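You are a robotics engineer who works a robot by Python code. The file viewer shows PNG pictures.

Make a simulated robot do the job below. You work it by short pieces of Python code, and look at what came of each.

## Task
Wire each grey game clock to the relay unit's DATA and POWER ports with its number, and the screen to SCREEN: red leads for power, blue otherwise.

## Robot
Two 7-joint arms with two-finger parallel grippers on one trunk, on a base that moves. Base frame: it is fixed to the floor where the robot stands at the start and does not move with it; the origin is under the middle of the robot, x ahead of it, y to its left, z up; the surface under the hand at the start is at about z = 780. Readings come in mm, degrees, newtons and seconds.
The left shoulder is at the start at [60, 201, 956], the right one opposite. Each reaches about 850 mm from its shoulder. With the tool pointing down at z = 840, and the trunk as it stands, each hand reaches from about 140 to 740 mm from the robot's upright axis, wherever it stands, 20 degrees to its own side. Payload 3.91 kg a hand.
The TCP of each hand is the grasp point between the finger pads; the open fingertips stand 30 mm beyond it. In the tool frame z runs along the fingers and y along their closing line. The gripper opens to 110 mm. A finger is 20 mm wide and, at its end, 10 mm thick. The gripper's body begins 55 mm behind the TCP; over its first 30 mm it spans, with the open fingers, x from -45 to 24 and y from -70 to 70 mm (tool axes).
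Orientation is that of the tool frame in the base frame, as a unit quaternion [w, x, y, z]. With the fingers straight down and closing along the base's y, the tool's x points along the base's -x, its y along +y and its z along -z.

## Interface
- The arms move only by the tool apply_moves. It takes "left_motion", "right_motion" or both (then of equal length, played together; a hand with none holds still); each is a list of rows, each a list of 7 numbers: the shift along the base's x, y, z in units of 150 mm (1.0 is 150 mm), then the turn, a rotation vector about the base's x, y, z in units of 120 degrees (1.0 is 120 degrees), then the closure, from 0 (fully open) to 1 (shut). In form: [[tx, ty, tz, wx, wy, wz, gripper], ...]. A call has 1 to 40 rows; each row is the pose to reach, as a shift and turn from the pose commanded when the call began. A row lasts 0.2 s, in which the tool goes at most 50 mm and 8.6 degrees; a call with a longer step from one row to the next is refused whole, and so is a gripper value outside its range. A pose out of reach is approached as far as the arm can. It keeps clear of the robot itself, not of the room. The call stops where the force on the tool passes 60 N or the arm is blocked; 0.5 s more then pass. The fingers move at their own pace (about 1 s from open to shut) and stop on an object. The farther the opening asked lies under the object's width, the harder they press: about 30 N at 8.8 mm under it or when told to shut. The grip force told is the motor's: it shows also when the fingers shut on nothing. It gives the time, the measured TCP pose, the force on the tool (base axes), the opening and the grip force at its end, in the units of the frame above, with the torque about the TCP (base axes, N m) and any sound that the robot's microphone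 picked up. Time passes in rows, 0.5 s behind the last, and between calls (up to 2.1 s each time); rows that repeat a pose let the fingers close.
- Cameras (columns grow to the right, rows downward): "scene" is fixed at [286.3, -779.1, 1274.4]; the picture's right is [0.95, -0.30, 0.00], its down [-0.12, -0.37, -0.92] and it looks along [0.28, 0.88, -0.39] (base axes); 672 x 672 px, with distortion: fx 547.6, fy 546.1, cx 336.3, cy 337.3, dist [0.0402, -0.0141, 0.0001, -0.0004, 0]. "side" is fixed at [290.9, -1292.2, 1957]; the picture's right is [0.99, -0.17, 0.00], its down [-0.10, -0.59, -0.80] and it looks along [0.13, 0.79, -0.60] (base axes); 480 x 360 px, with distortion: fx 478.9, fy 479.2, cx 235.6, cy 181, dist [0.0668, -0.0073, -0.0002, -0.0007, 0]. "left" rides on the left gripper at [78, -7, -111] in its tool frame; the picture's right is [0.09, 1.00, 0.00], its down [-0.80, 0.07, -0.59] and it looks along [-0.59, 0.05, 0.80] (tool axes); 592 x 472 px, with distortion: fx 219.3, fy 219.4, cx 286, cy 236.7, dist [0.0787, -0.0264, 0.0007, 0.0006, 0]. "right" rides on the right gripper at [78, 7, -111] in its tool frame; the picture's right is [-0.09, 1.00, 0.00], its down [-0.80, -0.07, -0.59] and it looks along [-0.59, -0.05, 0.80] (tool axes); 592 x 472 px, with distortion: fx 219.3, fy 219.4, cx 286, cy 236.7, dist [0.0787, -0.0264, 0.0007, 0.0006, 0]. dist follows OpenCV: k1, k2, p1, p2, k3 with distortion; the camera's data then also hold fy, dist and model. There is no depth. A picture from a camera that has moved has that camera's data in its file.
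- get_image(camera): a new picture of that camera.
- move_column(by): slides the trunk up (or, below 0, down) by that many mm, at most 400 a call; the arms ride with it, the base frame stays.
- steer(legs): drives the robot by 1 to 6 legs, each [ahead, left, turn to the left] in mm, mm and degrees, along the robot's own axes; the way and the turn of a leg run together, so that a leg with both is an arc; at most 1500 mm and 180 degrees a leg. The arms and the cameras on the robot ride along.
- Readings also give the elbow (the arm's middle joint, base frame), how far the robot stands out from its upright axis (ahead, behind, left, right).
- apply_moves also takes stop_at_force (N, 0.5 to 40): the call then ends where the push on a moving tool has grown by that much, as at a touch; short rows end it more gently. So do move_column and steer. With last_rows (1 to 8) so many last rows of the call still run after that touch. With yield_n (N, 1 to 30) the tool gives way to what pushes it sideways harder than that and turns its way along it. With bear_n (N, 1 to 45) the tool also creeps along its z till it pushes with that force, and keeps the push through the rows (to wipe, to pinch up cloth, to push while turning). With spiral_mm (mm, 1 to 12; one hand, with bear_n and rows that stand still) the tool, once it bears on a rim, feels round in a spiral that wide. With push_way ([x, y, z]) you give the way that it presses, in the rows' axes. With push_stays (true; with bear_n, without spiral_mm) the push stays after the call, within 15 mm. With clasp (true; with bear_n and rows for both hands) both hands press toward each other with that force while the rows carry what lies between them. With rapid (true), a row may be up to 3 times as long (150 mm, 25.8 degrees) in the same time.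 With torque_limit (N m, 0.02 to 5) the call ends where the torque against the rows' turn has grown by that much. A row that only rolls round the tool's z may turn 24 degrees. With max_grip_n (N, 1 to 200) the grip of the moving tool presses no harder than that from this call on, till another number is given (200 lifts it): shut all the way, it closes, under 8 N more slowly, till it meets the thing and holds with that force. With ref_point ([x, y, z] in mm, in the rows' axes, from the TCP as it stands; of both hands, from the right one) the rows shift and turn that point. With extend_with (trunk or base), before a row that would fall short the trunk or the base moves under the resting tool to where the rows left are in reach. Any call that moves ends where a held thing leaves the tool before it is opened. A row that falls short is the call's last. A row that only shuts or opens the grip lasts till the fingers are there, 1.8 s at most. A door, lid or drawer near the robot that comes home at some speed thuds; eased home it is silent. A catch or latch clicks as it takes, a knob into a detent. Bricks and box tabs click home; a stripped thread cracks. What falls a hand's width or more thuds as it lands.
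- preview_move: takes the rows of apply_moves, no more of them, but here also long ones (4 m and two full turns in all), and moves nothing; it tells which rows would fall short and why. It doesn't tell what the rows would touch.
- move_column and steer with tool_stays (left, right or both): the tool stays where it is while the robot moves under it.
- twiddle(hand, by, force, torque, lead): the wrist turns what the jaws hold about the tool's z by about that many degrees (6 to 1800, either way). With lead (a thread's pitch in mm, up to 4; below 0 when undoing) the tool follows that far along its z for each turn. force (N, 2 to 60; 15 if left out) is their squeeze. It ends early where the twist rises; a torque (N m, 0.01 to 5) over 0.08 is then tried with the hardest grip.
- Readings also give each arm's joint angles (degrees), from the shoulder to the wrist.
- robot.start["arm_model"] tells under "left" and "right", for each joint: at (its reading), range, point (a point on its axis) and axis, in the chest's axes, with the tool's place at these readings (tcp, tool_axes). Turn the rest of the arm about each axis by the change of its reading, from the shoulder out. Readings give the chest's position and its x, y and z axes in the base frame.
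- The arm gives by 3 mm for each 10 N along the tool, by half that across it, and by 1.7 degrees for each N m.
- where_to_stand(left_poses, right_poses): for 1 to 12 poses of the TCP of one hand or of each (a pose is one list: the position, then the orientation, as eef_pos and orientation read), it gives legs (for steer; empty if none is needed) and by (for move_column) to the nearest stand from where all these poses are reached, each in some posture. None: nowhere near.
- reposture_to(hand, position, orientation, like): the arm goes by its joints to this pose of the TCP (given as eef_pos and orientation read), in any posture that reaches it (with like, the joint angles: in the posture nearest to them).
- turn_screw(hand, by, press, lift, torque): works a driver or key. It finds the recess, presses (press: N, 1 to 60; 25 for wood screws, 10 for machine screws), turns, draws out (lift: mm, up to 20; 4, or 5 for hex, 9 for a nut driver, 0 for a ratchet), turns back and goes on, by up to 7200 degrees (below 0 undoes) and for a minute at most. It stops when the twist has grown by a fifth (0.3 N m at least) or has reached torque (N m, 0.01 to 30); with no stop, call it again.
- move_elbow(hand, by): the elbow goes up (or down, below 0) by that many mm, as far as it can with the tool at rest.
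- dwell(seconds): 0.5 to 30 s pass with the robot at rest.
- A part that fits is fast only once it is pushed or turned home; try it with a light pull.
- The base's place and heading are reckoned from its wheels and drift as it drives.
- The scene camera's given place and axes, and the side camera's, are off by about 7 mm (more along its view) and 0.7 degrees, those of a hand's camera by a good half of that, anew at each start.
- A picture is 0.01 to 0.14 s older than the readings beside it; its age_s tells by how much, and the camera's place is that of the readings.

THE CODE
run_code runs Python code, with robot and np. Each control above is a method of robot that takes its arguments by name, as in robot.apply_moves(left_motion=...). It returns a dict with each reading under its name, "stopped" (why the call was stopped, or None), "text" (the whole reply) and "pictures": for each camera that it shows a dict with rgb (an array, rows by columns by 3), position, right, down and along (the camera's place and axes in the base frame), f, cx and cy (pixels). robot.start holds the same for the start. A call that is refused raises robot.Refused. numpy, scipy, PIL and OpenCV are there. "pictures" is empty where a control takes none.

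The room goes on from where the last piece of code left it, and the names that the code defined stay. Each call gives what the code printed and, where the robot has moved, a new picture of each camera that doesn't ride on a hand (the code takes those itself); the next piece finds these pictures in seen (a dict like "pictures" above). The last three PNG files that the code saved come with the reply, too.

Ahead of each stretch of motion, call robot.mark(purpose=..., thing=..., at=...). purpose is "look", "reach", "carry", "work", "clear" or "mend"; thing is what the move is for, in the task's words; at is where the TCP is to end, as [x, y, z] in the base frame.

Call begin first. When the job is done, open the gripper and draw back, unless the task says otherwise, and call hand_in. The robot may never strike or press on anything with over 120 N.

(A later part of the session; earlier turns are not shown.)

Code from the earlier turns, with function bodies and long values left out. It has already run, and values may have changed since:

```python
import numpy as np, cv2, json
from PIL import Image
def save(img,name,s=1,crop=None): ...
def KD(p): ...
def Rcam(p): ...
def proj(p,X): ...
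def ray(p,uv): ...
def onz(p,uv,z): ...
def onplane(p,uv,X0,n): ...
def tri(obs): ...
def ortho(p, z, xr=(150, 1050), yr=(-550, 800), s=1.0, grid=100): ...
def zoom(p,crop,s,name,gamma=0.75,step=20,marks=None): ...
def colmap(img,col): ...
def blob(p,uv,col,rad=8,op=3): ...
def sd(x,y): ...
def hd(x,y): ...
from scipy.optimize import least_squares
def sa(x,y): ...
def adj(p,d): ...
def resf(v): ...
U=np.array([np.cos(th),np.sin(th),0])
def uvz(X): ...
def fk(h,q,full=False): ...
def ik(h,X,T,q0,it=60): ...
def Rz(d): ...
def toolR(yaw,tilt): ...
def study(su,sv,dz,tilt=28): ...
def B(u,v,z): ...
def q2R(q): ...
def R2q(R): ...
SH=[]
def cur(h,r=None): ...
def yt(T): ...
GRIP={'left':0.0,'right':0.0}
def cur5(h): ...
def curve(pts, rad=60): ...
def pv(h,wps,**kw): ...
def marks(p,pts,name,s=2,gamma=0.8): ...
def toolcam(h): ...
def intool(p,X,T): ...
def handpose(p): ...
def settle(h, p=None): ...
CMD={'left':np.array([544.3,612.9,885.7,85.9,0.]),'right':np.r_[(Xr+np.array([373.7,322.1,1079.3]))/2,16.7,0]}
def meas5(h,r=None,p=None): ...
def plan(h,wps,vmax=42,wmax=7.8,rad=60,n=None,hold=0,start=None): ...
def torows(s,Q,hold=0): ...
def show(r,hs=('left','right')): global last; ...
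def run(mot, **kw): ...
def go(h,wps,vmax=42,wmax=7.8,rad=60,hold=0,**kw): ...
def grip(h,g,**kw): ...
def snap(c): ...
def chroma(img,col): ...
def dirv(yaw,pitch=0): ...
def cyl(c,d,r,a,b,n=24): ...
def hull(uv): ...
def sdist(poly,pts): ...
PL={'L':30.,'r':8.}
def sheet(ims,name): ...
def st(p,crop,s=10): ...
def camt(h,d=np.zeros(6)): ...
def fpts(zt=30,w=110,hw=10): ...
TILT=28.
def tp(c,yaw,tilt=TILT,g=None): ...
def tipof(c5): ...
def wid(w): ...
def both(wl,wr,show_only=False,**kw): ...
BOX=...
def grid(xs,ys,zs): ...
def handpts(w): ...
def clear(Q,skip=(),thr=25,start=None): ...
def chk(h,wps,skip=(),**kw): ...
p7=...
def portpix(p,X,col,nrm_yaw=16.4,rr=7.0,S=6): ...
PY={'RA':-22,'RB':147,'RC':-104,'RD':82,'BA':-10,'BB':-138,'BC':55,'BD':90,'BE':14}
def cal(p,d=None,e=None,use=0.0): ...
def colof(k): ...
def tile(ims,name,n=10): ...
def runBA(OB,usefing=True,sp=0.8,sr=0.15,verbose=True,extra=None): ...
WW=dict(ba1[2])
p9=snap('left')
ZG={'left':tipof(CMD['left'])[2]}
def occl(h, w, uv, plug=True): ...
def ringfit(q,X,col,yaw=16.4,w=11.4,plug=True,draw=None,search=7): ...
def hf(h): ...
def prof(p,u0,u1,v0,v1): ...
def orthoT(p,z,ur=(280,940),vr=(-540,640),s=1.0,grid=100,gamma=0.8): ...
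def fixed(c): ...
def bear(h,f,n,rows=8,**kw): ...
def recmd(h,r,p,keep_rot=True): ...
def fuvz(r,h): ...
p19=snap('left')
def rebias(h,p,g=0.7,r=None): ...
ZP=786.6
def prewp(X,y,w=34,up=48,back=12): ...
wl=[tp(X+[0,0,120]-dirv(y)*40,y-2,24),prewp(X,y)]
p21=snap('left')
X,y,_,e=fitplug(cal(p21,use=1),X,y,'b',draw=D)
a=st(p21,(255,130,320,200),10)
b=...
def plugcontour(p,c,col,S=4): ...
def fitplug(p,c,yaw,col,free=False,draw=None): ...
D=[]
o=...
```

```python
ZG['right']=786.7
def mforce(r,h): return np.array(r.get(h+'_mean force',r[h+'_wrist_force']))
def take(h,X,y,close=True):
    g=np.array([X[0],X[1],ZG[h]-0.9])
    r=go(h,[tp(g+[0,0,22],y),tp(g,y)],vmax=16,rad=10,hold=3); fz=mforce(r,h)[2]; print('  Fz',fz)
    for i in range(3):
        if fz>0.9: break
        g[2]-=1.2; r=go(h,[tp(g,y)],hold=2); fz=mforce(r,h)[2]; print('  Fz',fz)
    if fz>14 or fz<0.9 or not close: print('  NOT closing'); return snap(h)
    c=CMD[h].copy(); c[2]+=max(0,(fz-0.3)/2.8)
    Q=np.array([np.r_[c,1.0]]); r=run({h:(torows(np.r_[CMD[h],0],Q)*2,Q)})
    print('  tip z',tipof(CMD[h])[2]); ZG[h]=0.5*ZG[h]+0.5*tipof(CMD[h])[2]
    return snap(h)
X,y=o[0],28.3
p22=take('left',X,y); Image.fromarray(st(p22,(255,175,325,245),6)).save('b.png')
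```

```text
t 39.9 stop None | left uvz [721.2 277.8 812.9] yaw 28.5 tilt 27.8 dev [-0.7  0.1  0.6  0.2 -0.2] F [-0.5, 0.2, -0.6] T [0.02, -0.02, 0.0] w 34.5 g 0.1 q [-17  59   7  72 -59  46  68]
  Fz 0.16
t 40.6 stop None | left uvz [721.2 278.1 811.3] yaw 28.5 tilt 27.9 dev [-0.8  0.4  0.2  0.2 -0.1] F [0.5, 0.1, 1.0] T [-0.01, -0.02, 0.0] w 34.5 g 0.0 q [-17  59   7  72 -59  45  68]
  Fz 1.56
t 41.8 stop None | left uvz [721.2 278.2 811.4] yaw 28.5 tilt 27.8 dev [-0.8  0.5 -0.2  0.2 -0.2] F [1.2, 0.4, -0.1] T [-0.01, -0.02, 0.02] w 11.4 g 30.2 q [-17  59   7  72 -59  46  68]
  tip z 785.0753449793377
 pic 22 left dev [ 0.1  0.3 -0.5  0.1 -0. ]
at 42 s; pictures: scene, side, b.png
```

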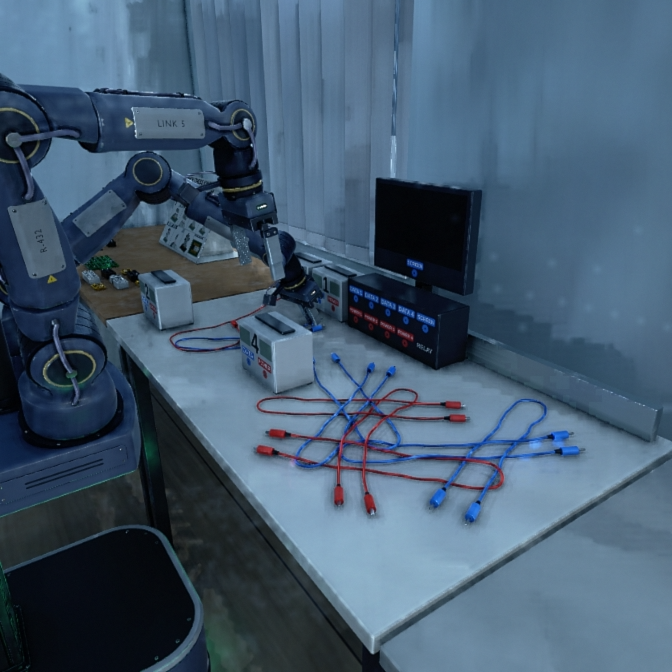

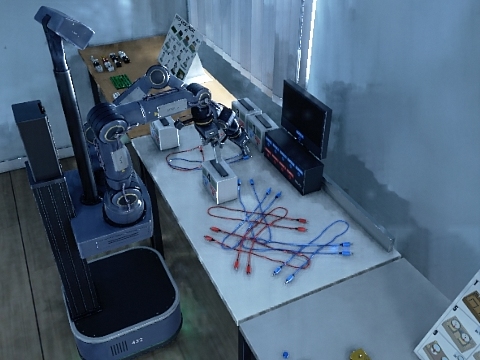

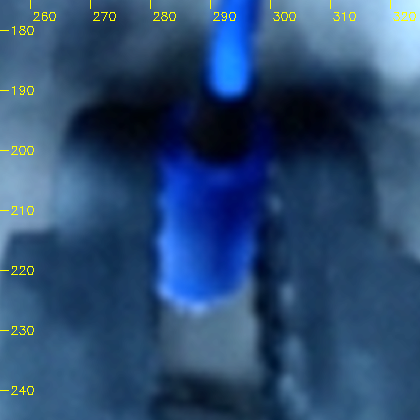

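```python
PORT={k:WW[k].copy() for k in WW if k[:2] not in PY}
PORT['c3P']=B(796.5,453.5,809.5); PORT['c3D']=B(796,525.5,809.5)
def carry(h,key,yp,mid,stand=48,name=None,vmax=36,rad=50,dry=False,dz=-0.9):
    pre=PORT[key]-dirv(yp)*stand+[0,0,dz]
    w=list(mid)+[tp(pre,yp)]
    o=chk(h,w,rad=rad,vmax=vmax)
    if dry: pv(h,w,rad=rad,vmax=vmax); return
    robot.mark(purpose='carry',thing=name,at=tp(PORT[key]-dirv(yp)*13,yp)[:3])
    go(h,w,rad=rad,vmax=vmax,hold=1); return snap(h)
def locate(p,key,others,yp,draw=True,w=11.4):
    # ports in the commanded frame; height of the row found from the known spacing
    q=cal(p,use=1.0); D=[]; F={}
    for k in [key]+others:
        a=ringfit(q,PORT[k],colof(k),yaw=yp,w=w,draw=D)
        if a is not None: F[k]=a; print('  ',k,a[0].round(2),round(a[1],3),a[2],round(a[3],2))
    ks=list(F); e=dirv(yp+90); off={k:np.array([round((PORT[k]-PORT[key])@e/SP(key))*SP(key),round((PORT[k][2]-PORT[key][2])/54.1)*54.1]) for k in ks}
    def f(v): return np.r_[np.ravel([(proj(q,v[:3]+dirv(v[3]+90)*off[k][0]+[0,0,off[k][1]])-F[k][0])/(0.15+0.3*(F[k][2]<60)+0.002*abs(off[k][0])) for k in ks]),(v[2]-PORT[key][2])/2,(v[3]-yp)/3]
    s=least_squares(f,np.r_[PORT[key],yp]); sd_=np.sqrt(np.diag(np.linalg.inv(s.jac.T@s.jac)))
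    rel=(s.x[:3]-tipof(p['cmd']))@Rz(p['cmd'][3])
    print('  port',uvz(s.x[:3]),'yaw',s.x[3].round(1),'+-',sd_,'res',s.fun.round(1),'rel to tip',rel)
    if draw: sheet(D+[cv2.resize(st(p,(262,180,322,260),3),(180,240))],'a.png')
    return s.x[:3],s.x[3]
def SP(key): return 72. if key[0]=='c' else 61.
t0=tipof(CMD['left']); yp=16.8
mid=[tp(t0+[0,0,100]-U*15,28),tp(PORT['c3D']-dirv(yp)*70+[0,0,75],yp)]
p23=carry('left','c3D',yp,mid,name='blue lead to DATA of clock 3')
Xp,yq=locate(p23,'c3D',['c3P'],yp); save(p23['rgb'],'l.png',1.5)
```

```text
left 13 rows clear: {('finger', 'table'): (6.0, 0)}
t 44.9 stop None | left uvz [731.1 526.6 833.5] yaw 17.2 tilt 28.0 dev [-3.1  0.7 -1.6  0.4  0. ] F [-0.2, -0.7, 1.3] T [0.04, 0.0, 0.02] w 11.4 g 30.4 q [ 17  46  18  76 -50  37  22]
 pic 23 left dev [-2.5  2.6 -0.5  0.3  0.2]
   c3D [282.23 237.89] 0.993 37 0.04
   c3P [199.45 232.66] 1.016 27 0.12
  port [795.52 523.35 810.65] yaw 17.6 +- [1.81 0.54 0.79 1.12] res [-0.1  0.1  0.2 -0.2  0.6  0.3] rel to tip [47.5  -2.15  2.05]
at 45 s; pictures: scene, side, a.png, l.png
```

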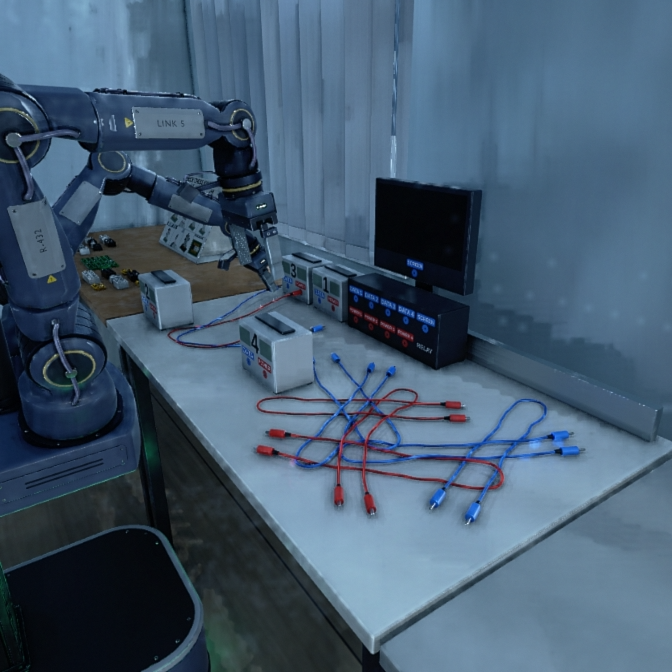

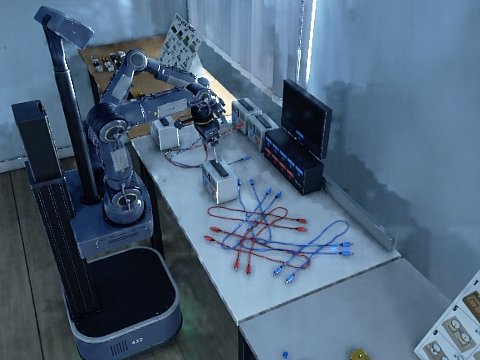

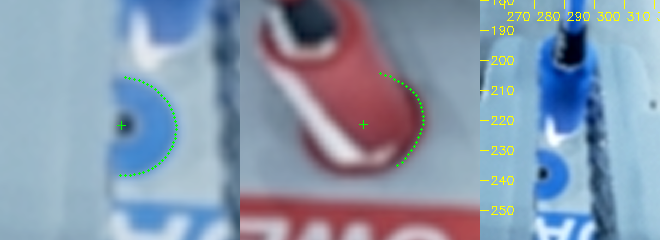

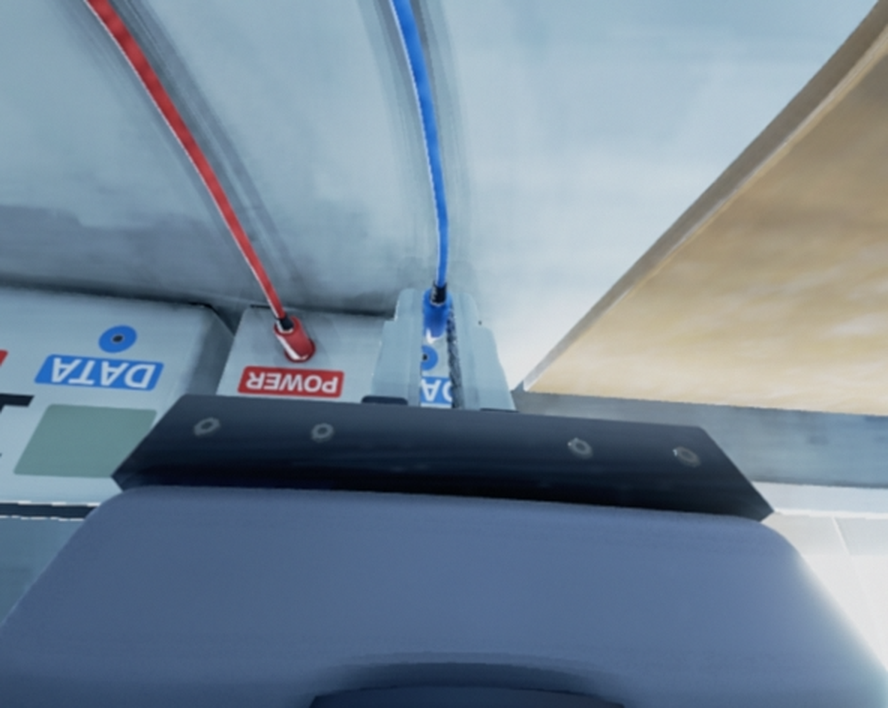

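```python
KS=1.8
def heard(r): return [l for l in r['text'].split('\n') if l.startswith('heard')]
def gap(p,col):
    # rows of the plug's front rim, the ring's top and the label's edge in the slit between the fingers
    u=288 if p['cam']=='left' else 289
    m=chroma(p['rgb'],col)[214:244,u-2:u+3].mean(1); return ' '.join(f'{214+i}:{a:.1f}' for i,a in enumerate(m))
def insert(h,key,Xp,yp,name,dz=-0.9,N=14,rows=13,front=14.,pull=True):
    col=colof(key); f=dirv(yp); tgt=np.array(Xp)+[0,0,dz]; d0=front+(9.5 if col=='r' else 14)+3
    robot.mark(purpose='work',thing=name,at=tp(tgt-f*front,yp)[:3])
    go(h,[tp(tgt-f*(d0+7),yp),tp(tgt-f*d0,yp)],vmax=7,rad=4)
    return press(h,key,tgt,yp,N,rows,pull)
def press(h,key,tgt,yp,N=14,rows=13,pull=True,**kw):
    f=dirv(yp); r=bear(h,f,N,rows,**kw); p=snap(h); F=np.array(r[h+'_wrist_force'])@Rz(yp)
    m=(meas5(h,r)+meas5(h,p=p))/2; depth=(tipof(m)-tgt)@f
    CMD[h][:3]+=f*((m[:3]-CMD[h][:3])@f+(-F[0])/KS+0.7); p['cmd']=CMD[h].copy()
    print('  heard',heard(r),'F',F.round(1),'tip to first port place',depth.round(1))
    ok=any('snap' in l or 'click' in l for l in heard(r)); ims=[st(p,(235,180,345,260),4)]
    if ok and pull:
        c=CMD[h]; r=go(h,[list(c[:3]-f*(-F[0]/KS+2.6))+list(c[3:])],vmax=3,hold=3); print('  pull',(mforce(r,h)@Rz(yp)).round(1),heard(r))
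        p2=snap(h); ims.append(st(p2,(235,180,345,260),4))
    sheet(ims,'b.png'); return ok
ok=insert('left','c3D',Xp,17.1,'blue plug into DATA of clock 3')
```

```text
t 46.2 stop None | left uvz [749.1 523.4 833.8] yaw 17.0 tilt 28.0 dev [-1.5  0.2 -2.4 -0.1 -0. ] F [0.4, 0.4, -0.6] T [0.01, -0.02, -0.01] w 11.4 g 29.8 q [ 16  48  19  72 -49  39  21]
t 49.1 stop None | left uvz [770.  523.1 834.3] yaw 17.5 tilt 27.5 dev [18.7  5.8 -1.9  0.4 -0.5] F [-8.1, -1.7, 1.6] T [-0.03, 0.12, 0.04] w 11.4 g 29.9 q [ 15  52  20  65 -47  42  18]
 pic 24 left dev [18.9  7.8 -0.9  0.4 -0.4]
  heard [] F [-8.2  0.8  1.6] tip to first port place -11.2
at 49 s; pictures: scene, side, b.png
```

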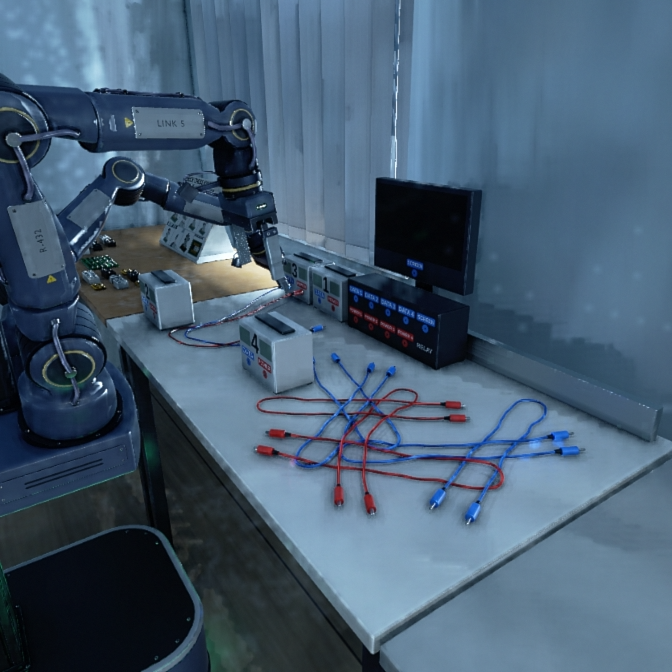

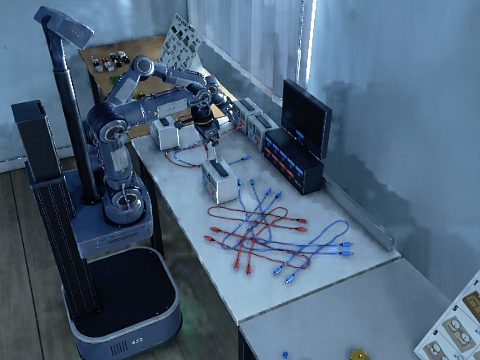

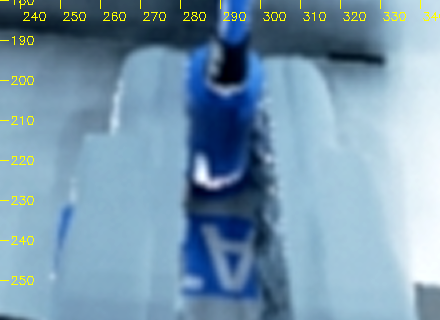

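```python
print(last['text'].split('\n')[3:6]); pa=SH[-1]
def prof2(p,col,u=288,v0=220,v1=240):
    m=chroma(p['rgb'],col)[v0:v1,u-2:u+3].mean(1); g=p['rgb'][v0:v1,u-2:u+3].mean((1,2)); return ' '.join(f'{v0+i}:{a:.1f}/{int(b)}' for i,(a,b) in enumerate(zip(m,g)))
print(prof2(pa,'b'))
ok=press('left','c3D',Xp+[0,0,-0.9],17.1,N=20,rows=6)
print(prof2(SH[-1],'b'))
```

```text
['left_wrist_force: [-8.1, -1.7, 1.6]', 'left_mean force: [-5.28, -0.32, 0.48]', 'left_wrist_torque: [-0.03, 0.12, 0.04]']
220:1.0/79 221:1.0/92 222:0.9/103 223:0.7/111 224:0.4/141 225:0.2/184 226:0.2/176 227:0.4/98 228:1.0/36 229:1.1/39 230:0.8/55 231:0.5/70 232:0.5/79 233:0.6/81 234:1.0/63 235:1.2/55 236:0.9/75 237:0.7/99 238:0.6/106 239:0.5/110
t 50.5 stop None | left uvz [772.7 523.3 836.1] yaw 17.2 tilt 26.9 dev [-2.9 -0.6 -0.1  0.1 -1.1] F [-18.5, -6.0, 2.2] T [-0.12, 0.35, -0.14] w 11.4 g 30.3 q [ 15  53  20  63 -47  44  17]
  # heard: snap
 pic 25 left dev [-2.8  0.7 -0.1  0.1 -1. ]
  heard ['heard: snap'] F [-19.4  -0.3   2.2] tip to first port place -9.0
t 52.7 stop None | left uvz [767.7 522.9 834.3] yaw 17.3 tilt 28.2 dev [-3.2 -1.1 -1.9  0.2  0.2] F [3.3, -0.1, -1.4] T [-0.01, -0.03, 0.01] w 11.4 g 30.2 q [ 16  51  19  66 -48  41  19]
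  pull [ 3.9 -0.1 -0.8] []
 pic 26 left dev [-3.5  0.9 -0.8  0.2  0.4]
220:0.9/88 221:0.9/101 222:0.8/112 223:0.6/124 224:0.3/160 225:0.2/192 226:0.3/136 227:0.6/62 228:0.9/44 229:0.7/60 230:0.6/68 231:0.5/77 232:0.6/79 233:1.0/64 234:1.1/62 235:0.9/81 236:0.8/94 237:0.7/100 238:0.6/108 239:0.5/120
at 53 s; pictures: scene, side, b.png
```

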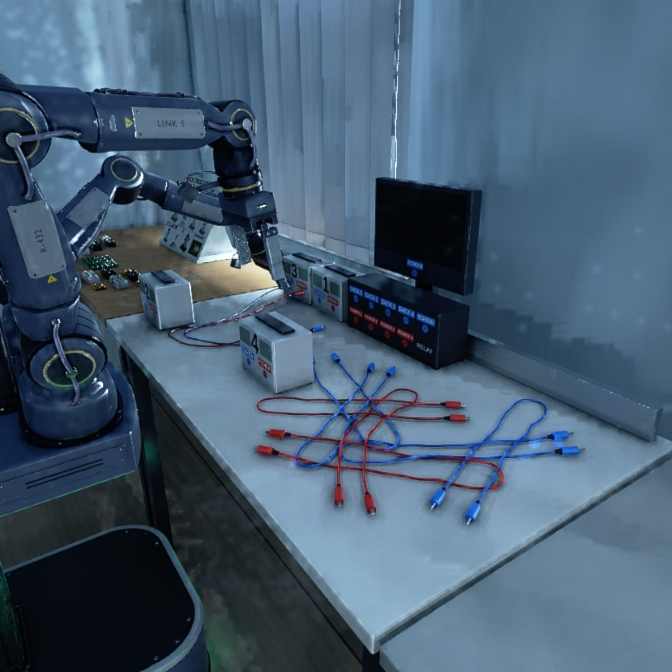

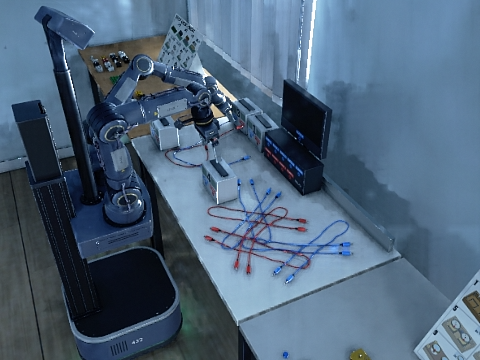

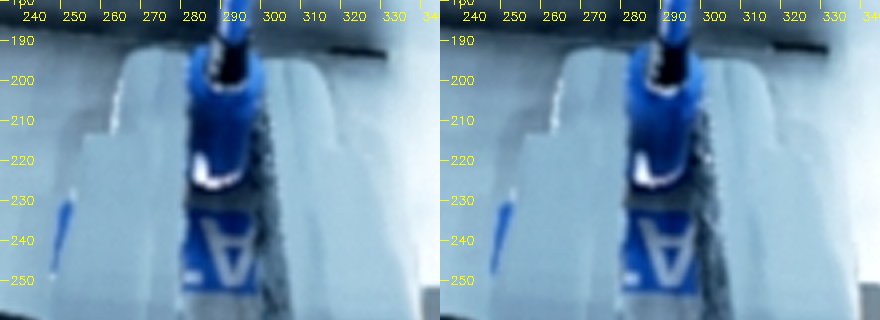

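```python
def release(h,wps,thing,w=34,vmax=36):
    t0=tipof(CMD[h]); yp=CMD[h][3]; f=dirv(yp)
    robot.mark(purpose='clear',thing=thing,at=[float(v) for v in (wps[-1][:3] if wps else tp(t0-f*22+[0,0,45],yp)[:3])])
    r=grip(h,wid(w)); p=snap(h); rebias(h,p,0.7)
    t0=tipof(CMD[h]); w_=[tp(t0-f*22+[0,0,45],yp)]+list(wps)
    chk(h,w_,rad=30); r=go(h,w_,rad=30,vmax=vmax); p=snap(h); rebias(h,p,0.5); return p
pL=release('left',[tp(B(600,545,960),16.4,5)],'blue plug in DATA of clock 3'); pR=snap('right')
Image.fromarray(np.hstack([orthoT(cal(pL),784,(300,850),(50,620),1.2),orthoT(cal(pR),784,(300,850),(50,620),1.2)])).save('a.png')
```

```text
t 53.5 stop None | left uvz [764.9 525.4 835.2] yaw 17.3 tilt 28.2 dev [-6.6  0.5 -1.   0.2  0.2] F [0.3, -0.4, -0.2] T [0.02, 0.0, 0.01] w 34.3 g 0.1 q [ 16  51  19  67 -47  41  19]
 pic 27 left dev [-4.6  0.2 -0.5  0.1  0.3]
left 7 rows clear: {('finger', 'c3'): (10.7, 0), ('body', 'c3'): (20.2, 0)}
t 55.7 stop None | left uvz [596.3 542.9 989.2] yaw 16.4 tilt 5.2 dev [-0.5 -2.3 -0.7  0.   0.2] F [-0.2, -0.1, 0.4] T [0.02, 0.0, -0.03] w 34.3 g 0.1 q [ 19  25  26  76 -32  79   9]
 pic 28 left dev [-2.2 -1.   1.1  0.   0.3]
 pic 29 right dev [-0.7  0.   0.8 -0.1 -0.1]
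at 56 s; pictures: scene, side, a.png
```

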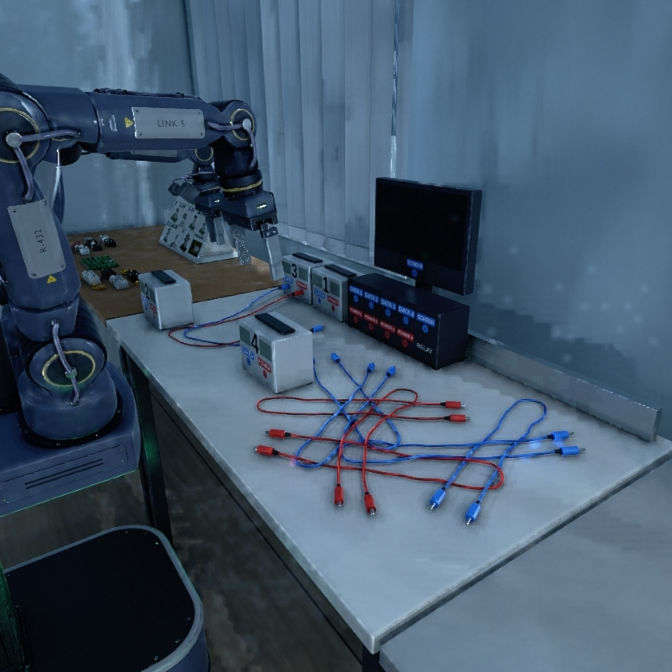

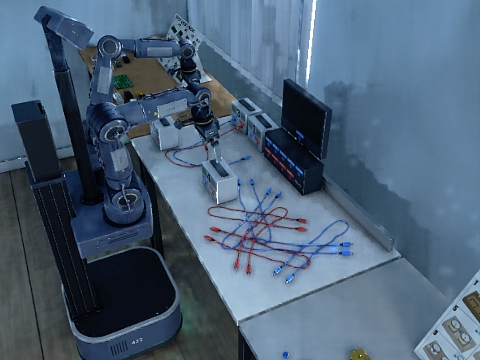

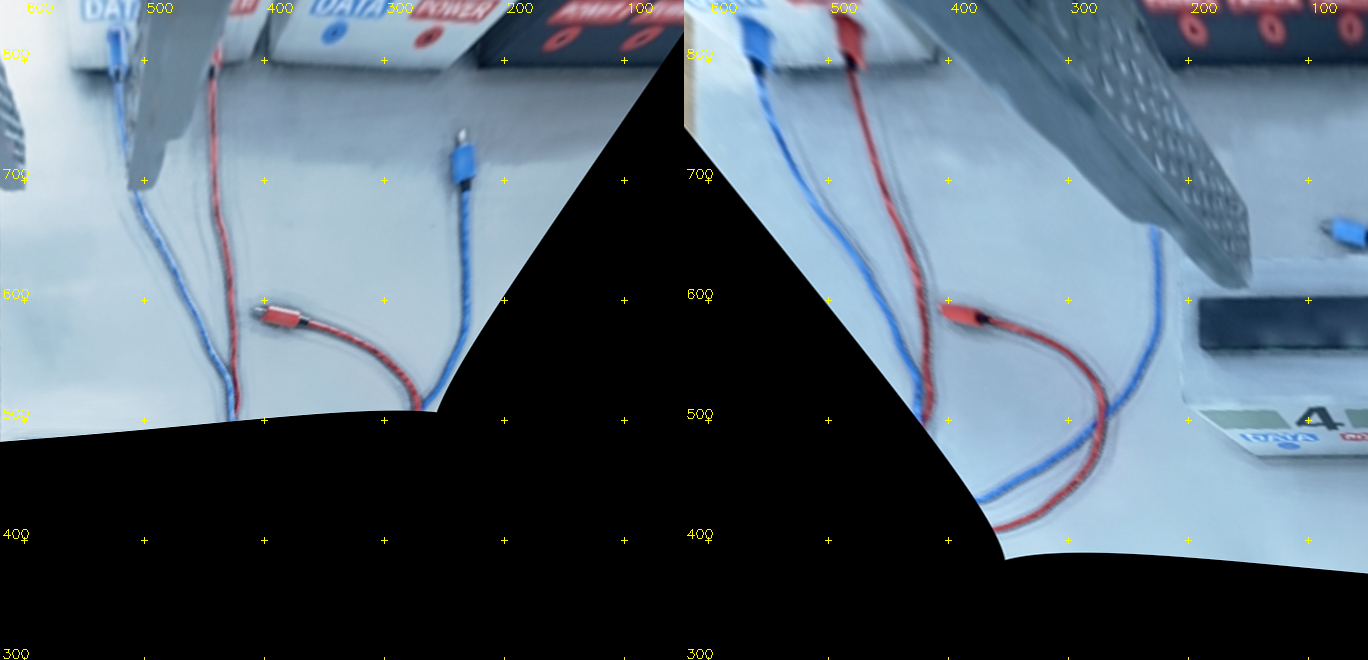

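```python
KS=3.1
rebias('right',pR,0.5)
D=[]
a=fitplug(cal(pL,use=0.5),B(587,385,ZP),92,'r',draw=D); b=fitplug(cal(pR,use=0.5),B(587,385,ZP),92,'r',draw=D); print(uvz(a[0]),a[1],uvz(b[0]),b[1])
X=(a[0]+b[0])/2; y=(a[1]+b[1])/2
def approach(h,X,y,col,mid,name,w=34,vmax=40,rad=70,dry=False,up=48):
    wp=list(mid)+[prewp(X,y,w,up)]; chk(h,wp,rad=rad,vmax=vmax)
    rows,Q=plan(h,wp,rad=rad,vmax=vmax); t=robot.preview_move(**{h+'_motion':rows})['text']; print(' ',t[:500])
    if dry or 'every row is in reach' not in t: return None
    robot.mark(purpose='reach',thing=name,at=tp(X,y)[:3])
    go(h,wp,vmax=vmax,rad=rad); p=snap(h); D=[]
    o=fitplug(cal(p,use=1),X,y,col,draw=D); print('  plug',uvz(o[0]),np.round(o[1:],2),'shift',((o[0]-X)@Rz(y)).round(1))
    sheet(D+[cv2.resize(zoom(p,(146,0,446,300),1,None,step=0),(300,300))],'a.png'); return o[0],o[1]
mid=[tp(X+[0,0,190]-dirv(y)*90,y-15,24,wid(40))]
o=approach('right',X,y,'r',mid,'red lead of clock 3, plug for the relay unit')
```

```text
[585.69 387.83 786.6 ] 94.63366525927609 [587.08 385.55 786.6 ] 94.00373153689662
right 14 rows clear: {}
  every row is in reach
t 60.1 stop None | right uvz [579.9 359.1 860.9] yaw 94.0 tilt 28.1 dev [-0.4 -2.3 -0.2 -0.3  0.1] F [0.2, 0.9, 0.3] T [0.0, 0.0, 0.02] w 34.4 g 0.0 q [-11  54  30  83 -31  42 -28]
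 pic 30 right dev [ 0.3 -2.5  0.4 -0.1 -0.1]
  plug [586.78 388.51 786.6 ] [95.07  0.23  0.19] shift [ 1.9 -0.   0. ]
at 60 s; pictures: scene, side, a.png
```

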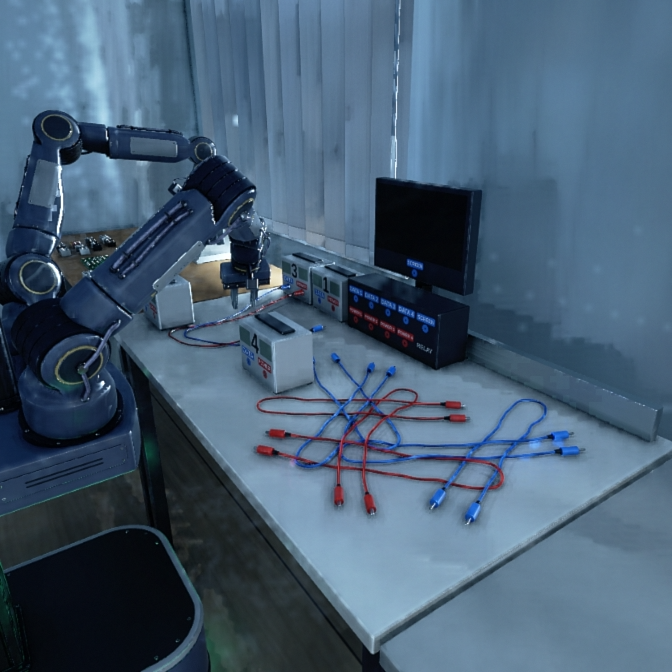

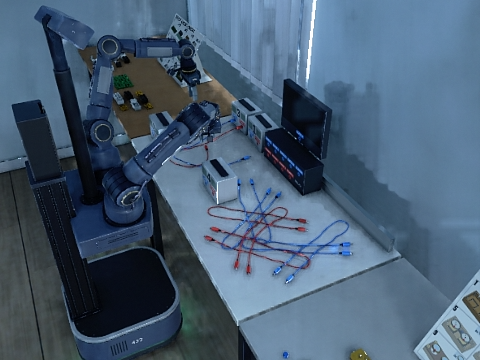

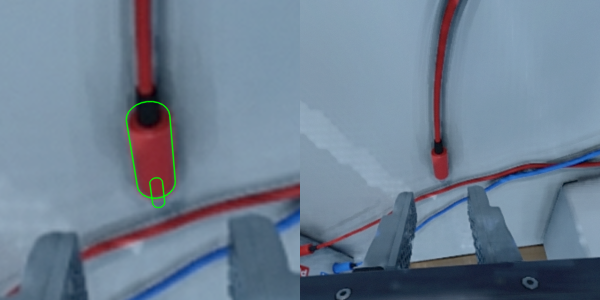

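```python
ZG['right']=785.3
p=take('right',*o); im1=st(p,(255,175,325,245),5)
if 10.5<last['right_gripper_width']<12.5:
    t0=tipof(CMD['right']); yp=16.6
    mid=[tp(t0+[0,0,130],88),tp(B(690,180,985),45),tp(PORT['P3']-dirv(yp)*58+[0,0,85],yp)]
    p=carry('right','P3',yp,mid,name='red lead of clock 3 to POWER 3',rad=70)
    Xp,yq=locate(p,'P3',['P1','P2','P4'],yp); save(p['rgb'],'l.png',1.5); sheet([im1,st(p,(255,175,325,245),5)],'b.png')
```

```text
t 61.8 stop None | right uvz [583.7 372.8 810.9] yaw 95.2 tilt 27.9 dev [ 0.2 -1.9  0.   0.2 -0.1] F [-1.3, -0.8, 3.6] T [-0.01, 0.0, 0.01] w 34.4 g 0.2 q [-12  60  27  82 -33  37 -29]
  Fz 2.43
t 63.0 stop None | right uvz [584.1 372.7 811.1] yaw 95.3 tilt 27.9 dev [ 0.6 -1.9 -0.5  0.2 -0.1] F [0.2, 0.3, 1.5] T [-0.02, 0.01, -0.01] w 11.7 g 29.8 q [-12  60  27  82 -33  37 -29]
  tip z 785.1607142857142
 pic 31 right dev [-0.1 -1.9 -0.   0.1 -0.3]
right 18 rows clear: {('finger', 'table'): (6.2, 0), ('cam', 'c4'): (14.0, 17)}
t 67.7 stop None | right uvz [732.3  60.7 835.6] yaw 16.8 tilt 28.0 dev [ 0.1 -0.4  0.4  0.2 -0. ] F [0.7, 1.0, 0.1] T [0.01, -0.01, -0.03] w 11.7 g 30.2 q [ -5  46  -1  79 -38  32  28]
 pic 32 right dev [ 0.  -0.2  1.4  0.1 -0.1]
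   P3 [290.42 232.83] 1.048 44 0.23
   P1 [439.69 221.72] 1.077 72 0.21
   P2 [362.47 227.46] 1.076 72 0.19
   P4 [222.68 237.63] 1.091 72 0.22
  port [794.59  61.36 808.07] yaw 16.8 +- [0.36 0.19 0.21 0.23] res [ 1.4 -0.3 -0.  -0.  -0.3 -0.1 -0.5  0.4 -0.8  0.1] rel to tip [48.15  0.04 -0.68]
at 68 s; pictures: scene, side, a.png, l.png, b.png
```

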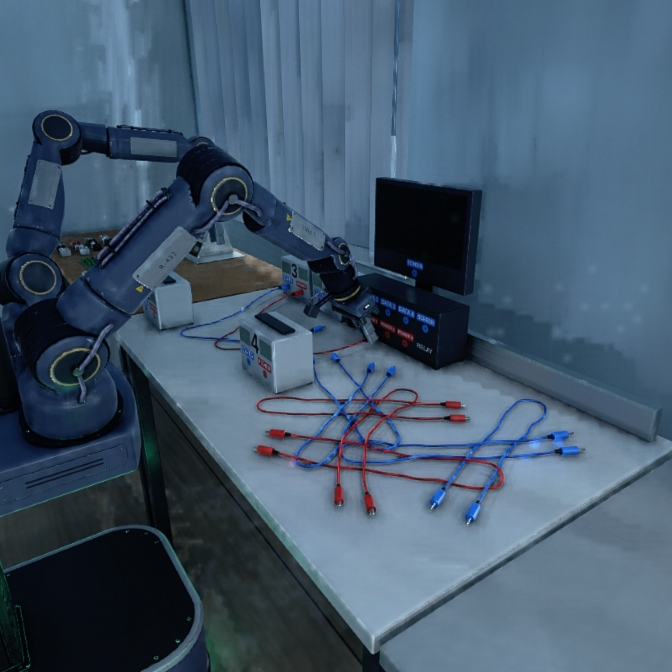

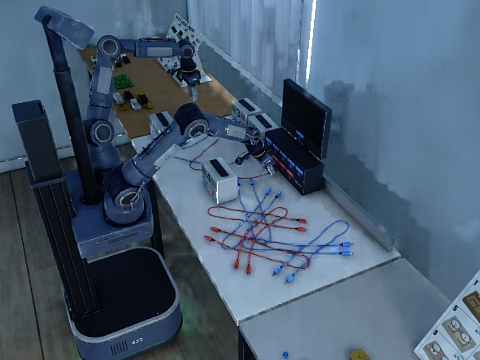

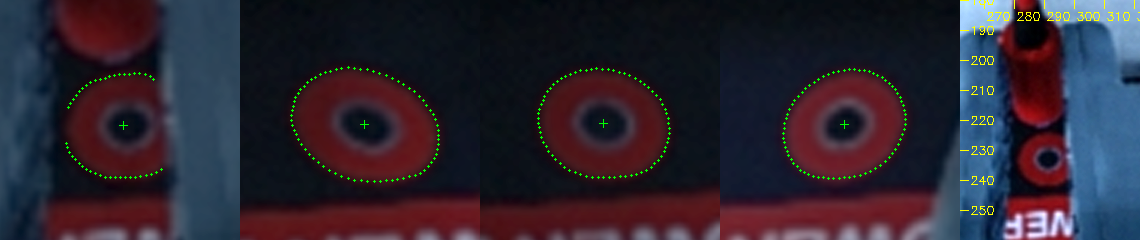

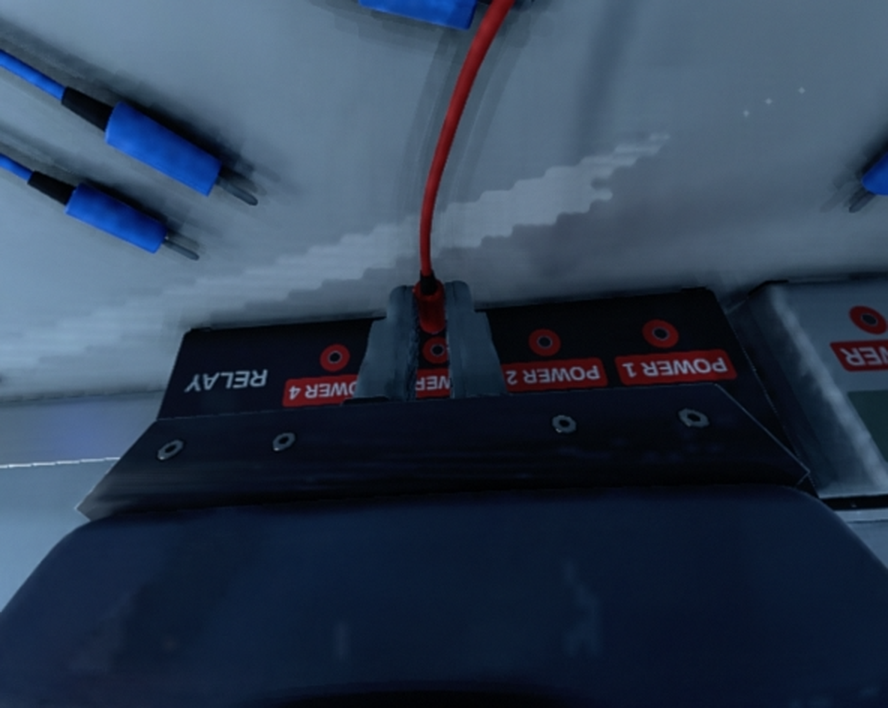

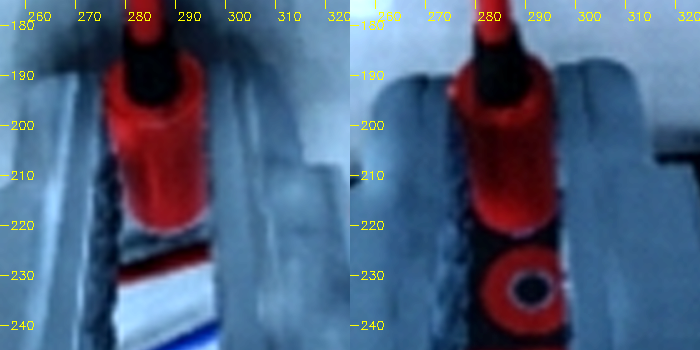

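```python
H=hf('right'); print([proj(H,np.array(a,float)).round(1).tolist() for a in[(13,0,7.2),(-13,0,1.2),(48,0,1)]])
def insert(h,key,Xp,yp,name,dz=-0.9,dy=0.,N=18,rows=9,front=13.5,pull=True,fmax=7):
    col=colof(key); f=dirv(yp); tgt=np.array(Xp)+[0,0,dz]+dirv(yp+90)*dy; pin=9.5 if col=='r' else 14
    robot.mark(purpose='work',thing=name,at=tp(tgt-f*front,yp)[:3])
    s=np.r_[CMD[h],GRIP[h]]; d0=-(tipof(s)-tgt)@f; d1=front+pin+3; d2=front+5.5
    ds=list(np.linspace(d0,d1,max(2,int(np.ceil((d0-d1)/7)))+1)[1:])+list(np.linspace(d1,d2,int(np.ceil((d1-d2)/2.8))+1)[1:])
    e0=tipof(s)-(tgt-f*d0); Q=[]
    for d in ds:
        k=np.clip((d-d1-4)/(d0-d1-4),0,1); Q.append(tp(tgt-f*d+e0*k,yp+(s[3]-yp)*k,TILT,GRIP[h]))
    Q=np.array(Q); r=run({h:(torows(s,Q,2),Q)}); F=mforce(r,h)@Rz(yp); print('  lead-in force',F.round(1))
    if np.linalg.norm(F)>fmax:
        p=snap(h); sheet([st(p,(235,180,345,260),6)],'b.png'); print('  high force: not pressing'); return False
    return press(h,key,tgt,yp,N,rows,pull)
def press(h,key,tgt,yp,N=18,rows=9,pull=True,**kw):
    f=dirv(yp); r=bear(h,f,N,rows,**kw); p=snap(h); F=np.array(r[h+'_wrist_force'])@Rz(yp)
    m=(meas5(h,r)+meas5(h,p=p))/2; depth=(tipof(m)-tgt)@f; back=max(-F[0],0.7*N)/KS
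    CMD[h][:3]+=f*((m[:3]-CMD[h][:3])@f+back); p['cmd']=CMD[h].copy()
    print('  heard',heard(r),'F',F.round(1),'tip to first port place',depth.round(1))
    ok=any('snap' in l or 'click' in l for l in heard(r)); ims=[st(p,(235,180,345,260),4)]
    if ok and pull:
        c=CMD[h]; r=go(h,[list(c[:3]-f*(back+3.2))+list(c[3:])],vmax=3.5,hold=3); print('  pull',(mforce(r,h)@Rz(yp)).round(1),heard(r))
        p2=snap(h); ims.append(st(p2,(235,180,345,260),4))
    sheet(ims,'b.png'); return ok
ok=insert('right','P3',Xp,16.8,'red plug into POWER 3',dz=-0.6)
```

```text
[[288.7, 220.9], [285.4, 191.9], [291.1, 234.4]]
t 69.5 stop None | right uvz [759.6  60.2 833.3] yaw 16.8 tilt 27.9 dev [-1.6 -1.4 -0.7  0.  -0.1] F [-2.5, 1.5, -0.6] T [0.03, 0.06, 0.03] w 11.7 g 30.1 q [ -4  51   1  71 -36  35  24]
  lead-in force [-2.5  1.7  0.1]
t 71.5 stop None | right uvz [768.2  61.  833.5] yaw 16.8 tilt 26.9 dev [ 6.4  1.8 -0.5  0.  -1.1] F [-17.6, -3.0, 3.1] T [-0.1, 0.41, 0.04] w 11.7 g 29.9 q [ -3  52   2  67 -35  38  22]
  # heard: snap
 pic 33 right dev [ 5.6  0.3  1.1 -0.1 -1.2]
  heard ['heard: snap'] F [-17.7   2.2   3.1] tip to first port place -13.5
t 73.0 stop None | right uvz [767.5  60.9 834.2] yaw 16.9 tilt 28.1 dev [3.1 0.6 0.2 0.1 0.1] F [2.7, 2.9, -1.7] T [0.04, 0.06, 0.06] w 11.7 g 29.9 q [ -4  52   1  69 -35  36  24]
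  pull [ 2.3  1.8 -1.2] []
 pic 34 right dev [ 2.4  0.3  0.5 -0.   0. ]
at 73 s; pictures: scene, side, b.png
```

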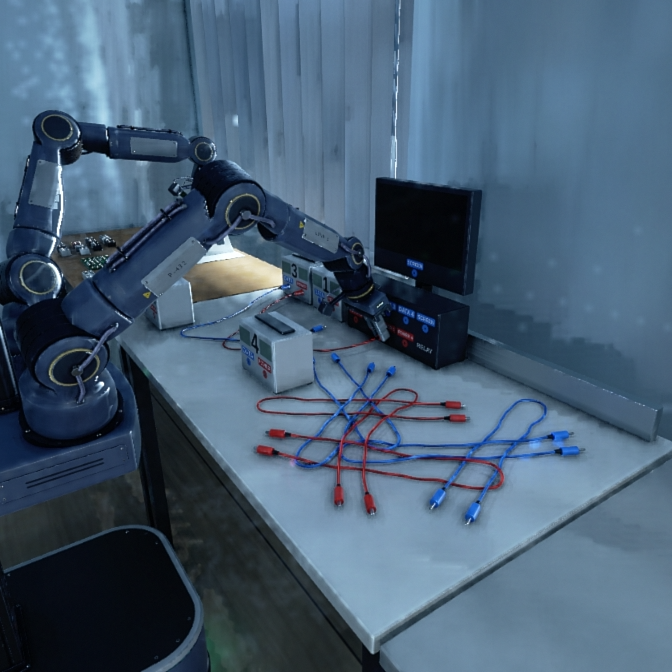

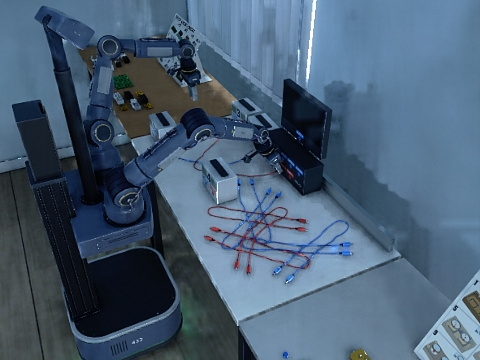

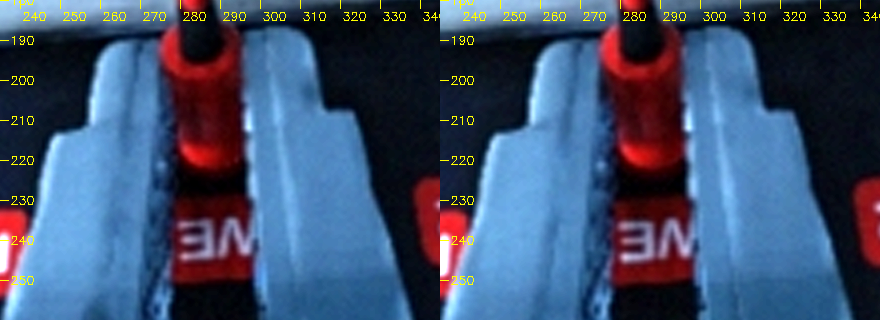

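```python
pR=release('right',[tp(B(680,170,930),18,24)],'red plug in POWER 3'); pL=snap('left')
Image.fromarray(np.hstack([orthoT(cal(pL),784,(400,850),(0,620),1.1),orthoT(cal(pR),784,(400,850),(-120,500),1.1)])).save('a.png')
Image.fromarray(orthoT(fixed('side'),783,(300,850),(-200,620),1.1)).save('b.png')
```

```text
t 73.8 stop None | right uvz [766.9  60.1 835.1] yaw 16.9 tilt 28.1 dev [ 2.7 -0.3  1.1  0.1  0.1] F [0.2, 0.5, -0.5] T [0.02, 0.04, 0.03] w 33.7 g 0.2 q [ -3  51   1  69 -35  36  23]
 pic 35 right dev [ 1.1 -0.6  0.9 -0.1 -0. ]
right 7 rows clear: {('finger', 'rel'): (9.2, 0), ('body', 'rel'): (17.9, 0)}
t 75.7 stop None | right uvz [667.3 170.  957.1] yaw 18.1 tilt 24.2 dev [-0.5  0.2 -0.3  0.1  0.2] F [-0.3, -0.3, 0.7] T [0.03, 0.03, 0.02] w 33.7 g 0.0 q [-22  37   1  79 -34  52  35]
 pic 36 right dev [-0.3 -0.4 -0.4 -0.  -0.1]
 pic 37 left dev [ 0.5  0.5  0.2 -0.   0.2]
at 76 s; pictures: scene, side, a.png, b.png
```

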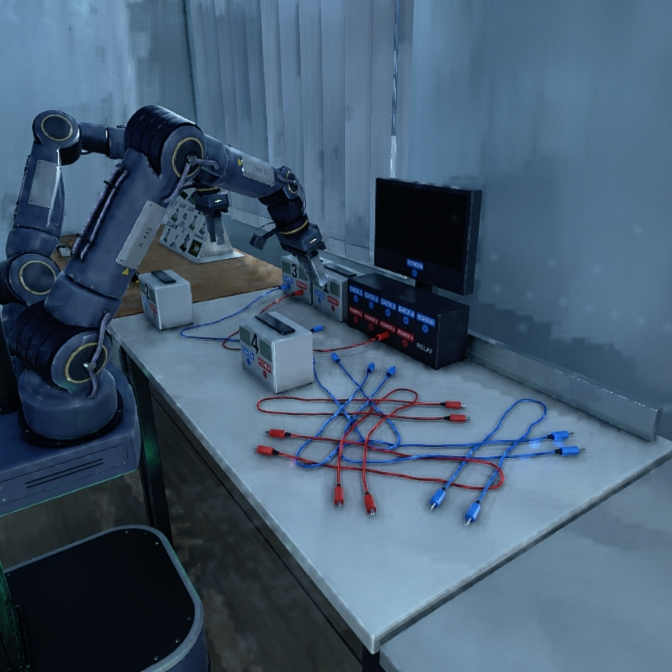

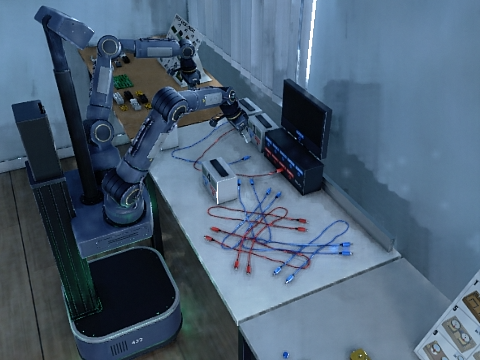

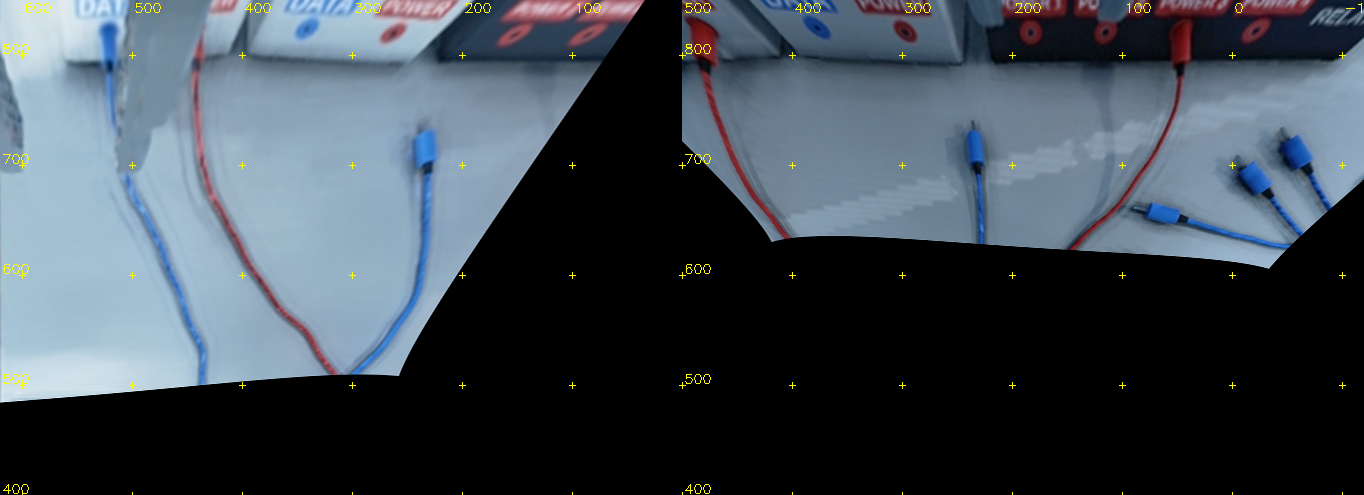

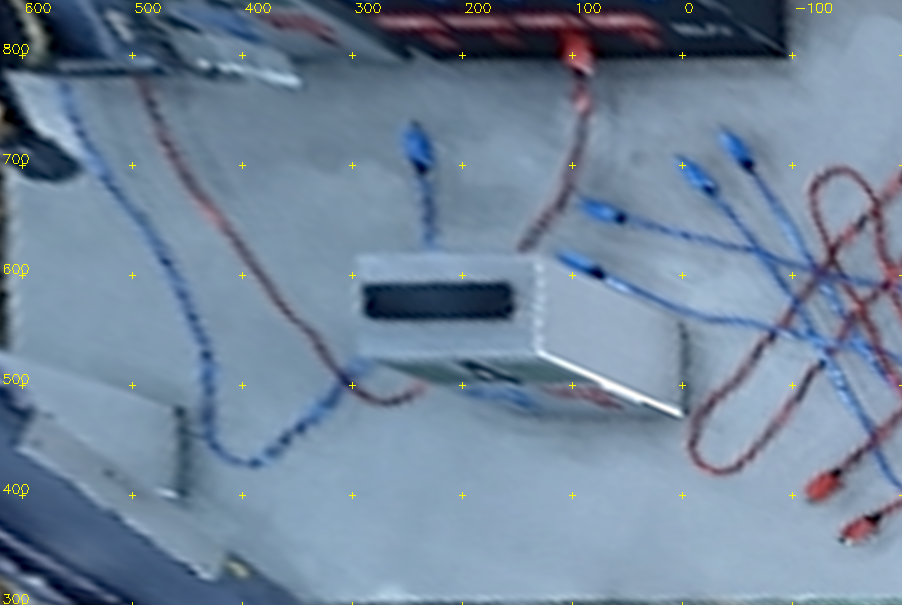

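```python
b=fitplug(cal(pR,use=0.5),B(713,234,ZP),20,'b'); print(uvz(b[0]),b[1])
o=approach('right',b[0],b[1],'b',[],'blue lead of clock 3, plug for the relay unit')
```

```text
[712.12 233.33 786.6 ] 21.921930118437764
right 5 rows clear: {}
  every row is in reach
t 77.7 stop None | right uvz [685.3 231.6 860.9] yaw 21.7 tilt 28.1 dev [-1.1  0.5 -0.2 -0.2  0.1] F [-0.3, 0.9, -0.3] T [0.0, -0.02, -0.03] w 33.7 g 0.1 q [-26  49  -4  81 -41  36  44]
 pic 38 right dev [-1.3  0.1  0.4 -0.1 -0. ]
  plug [713.4  233.24 786.6 ] [20.54  0.64  2.03] shift [ 1.3 -0.2  0. ]
at 78 s; pictures: scene, side, a.png
```

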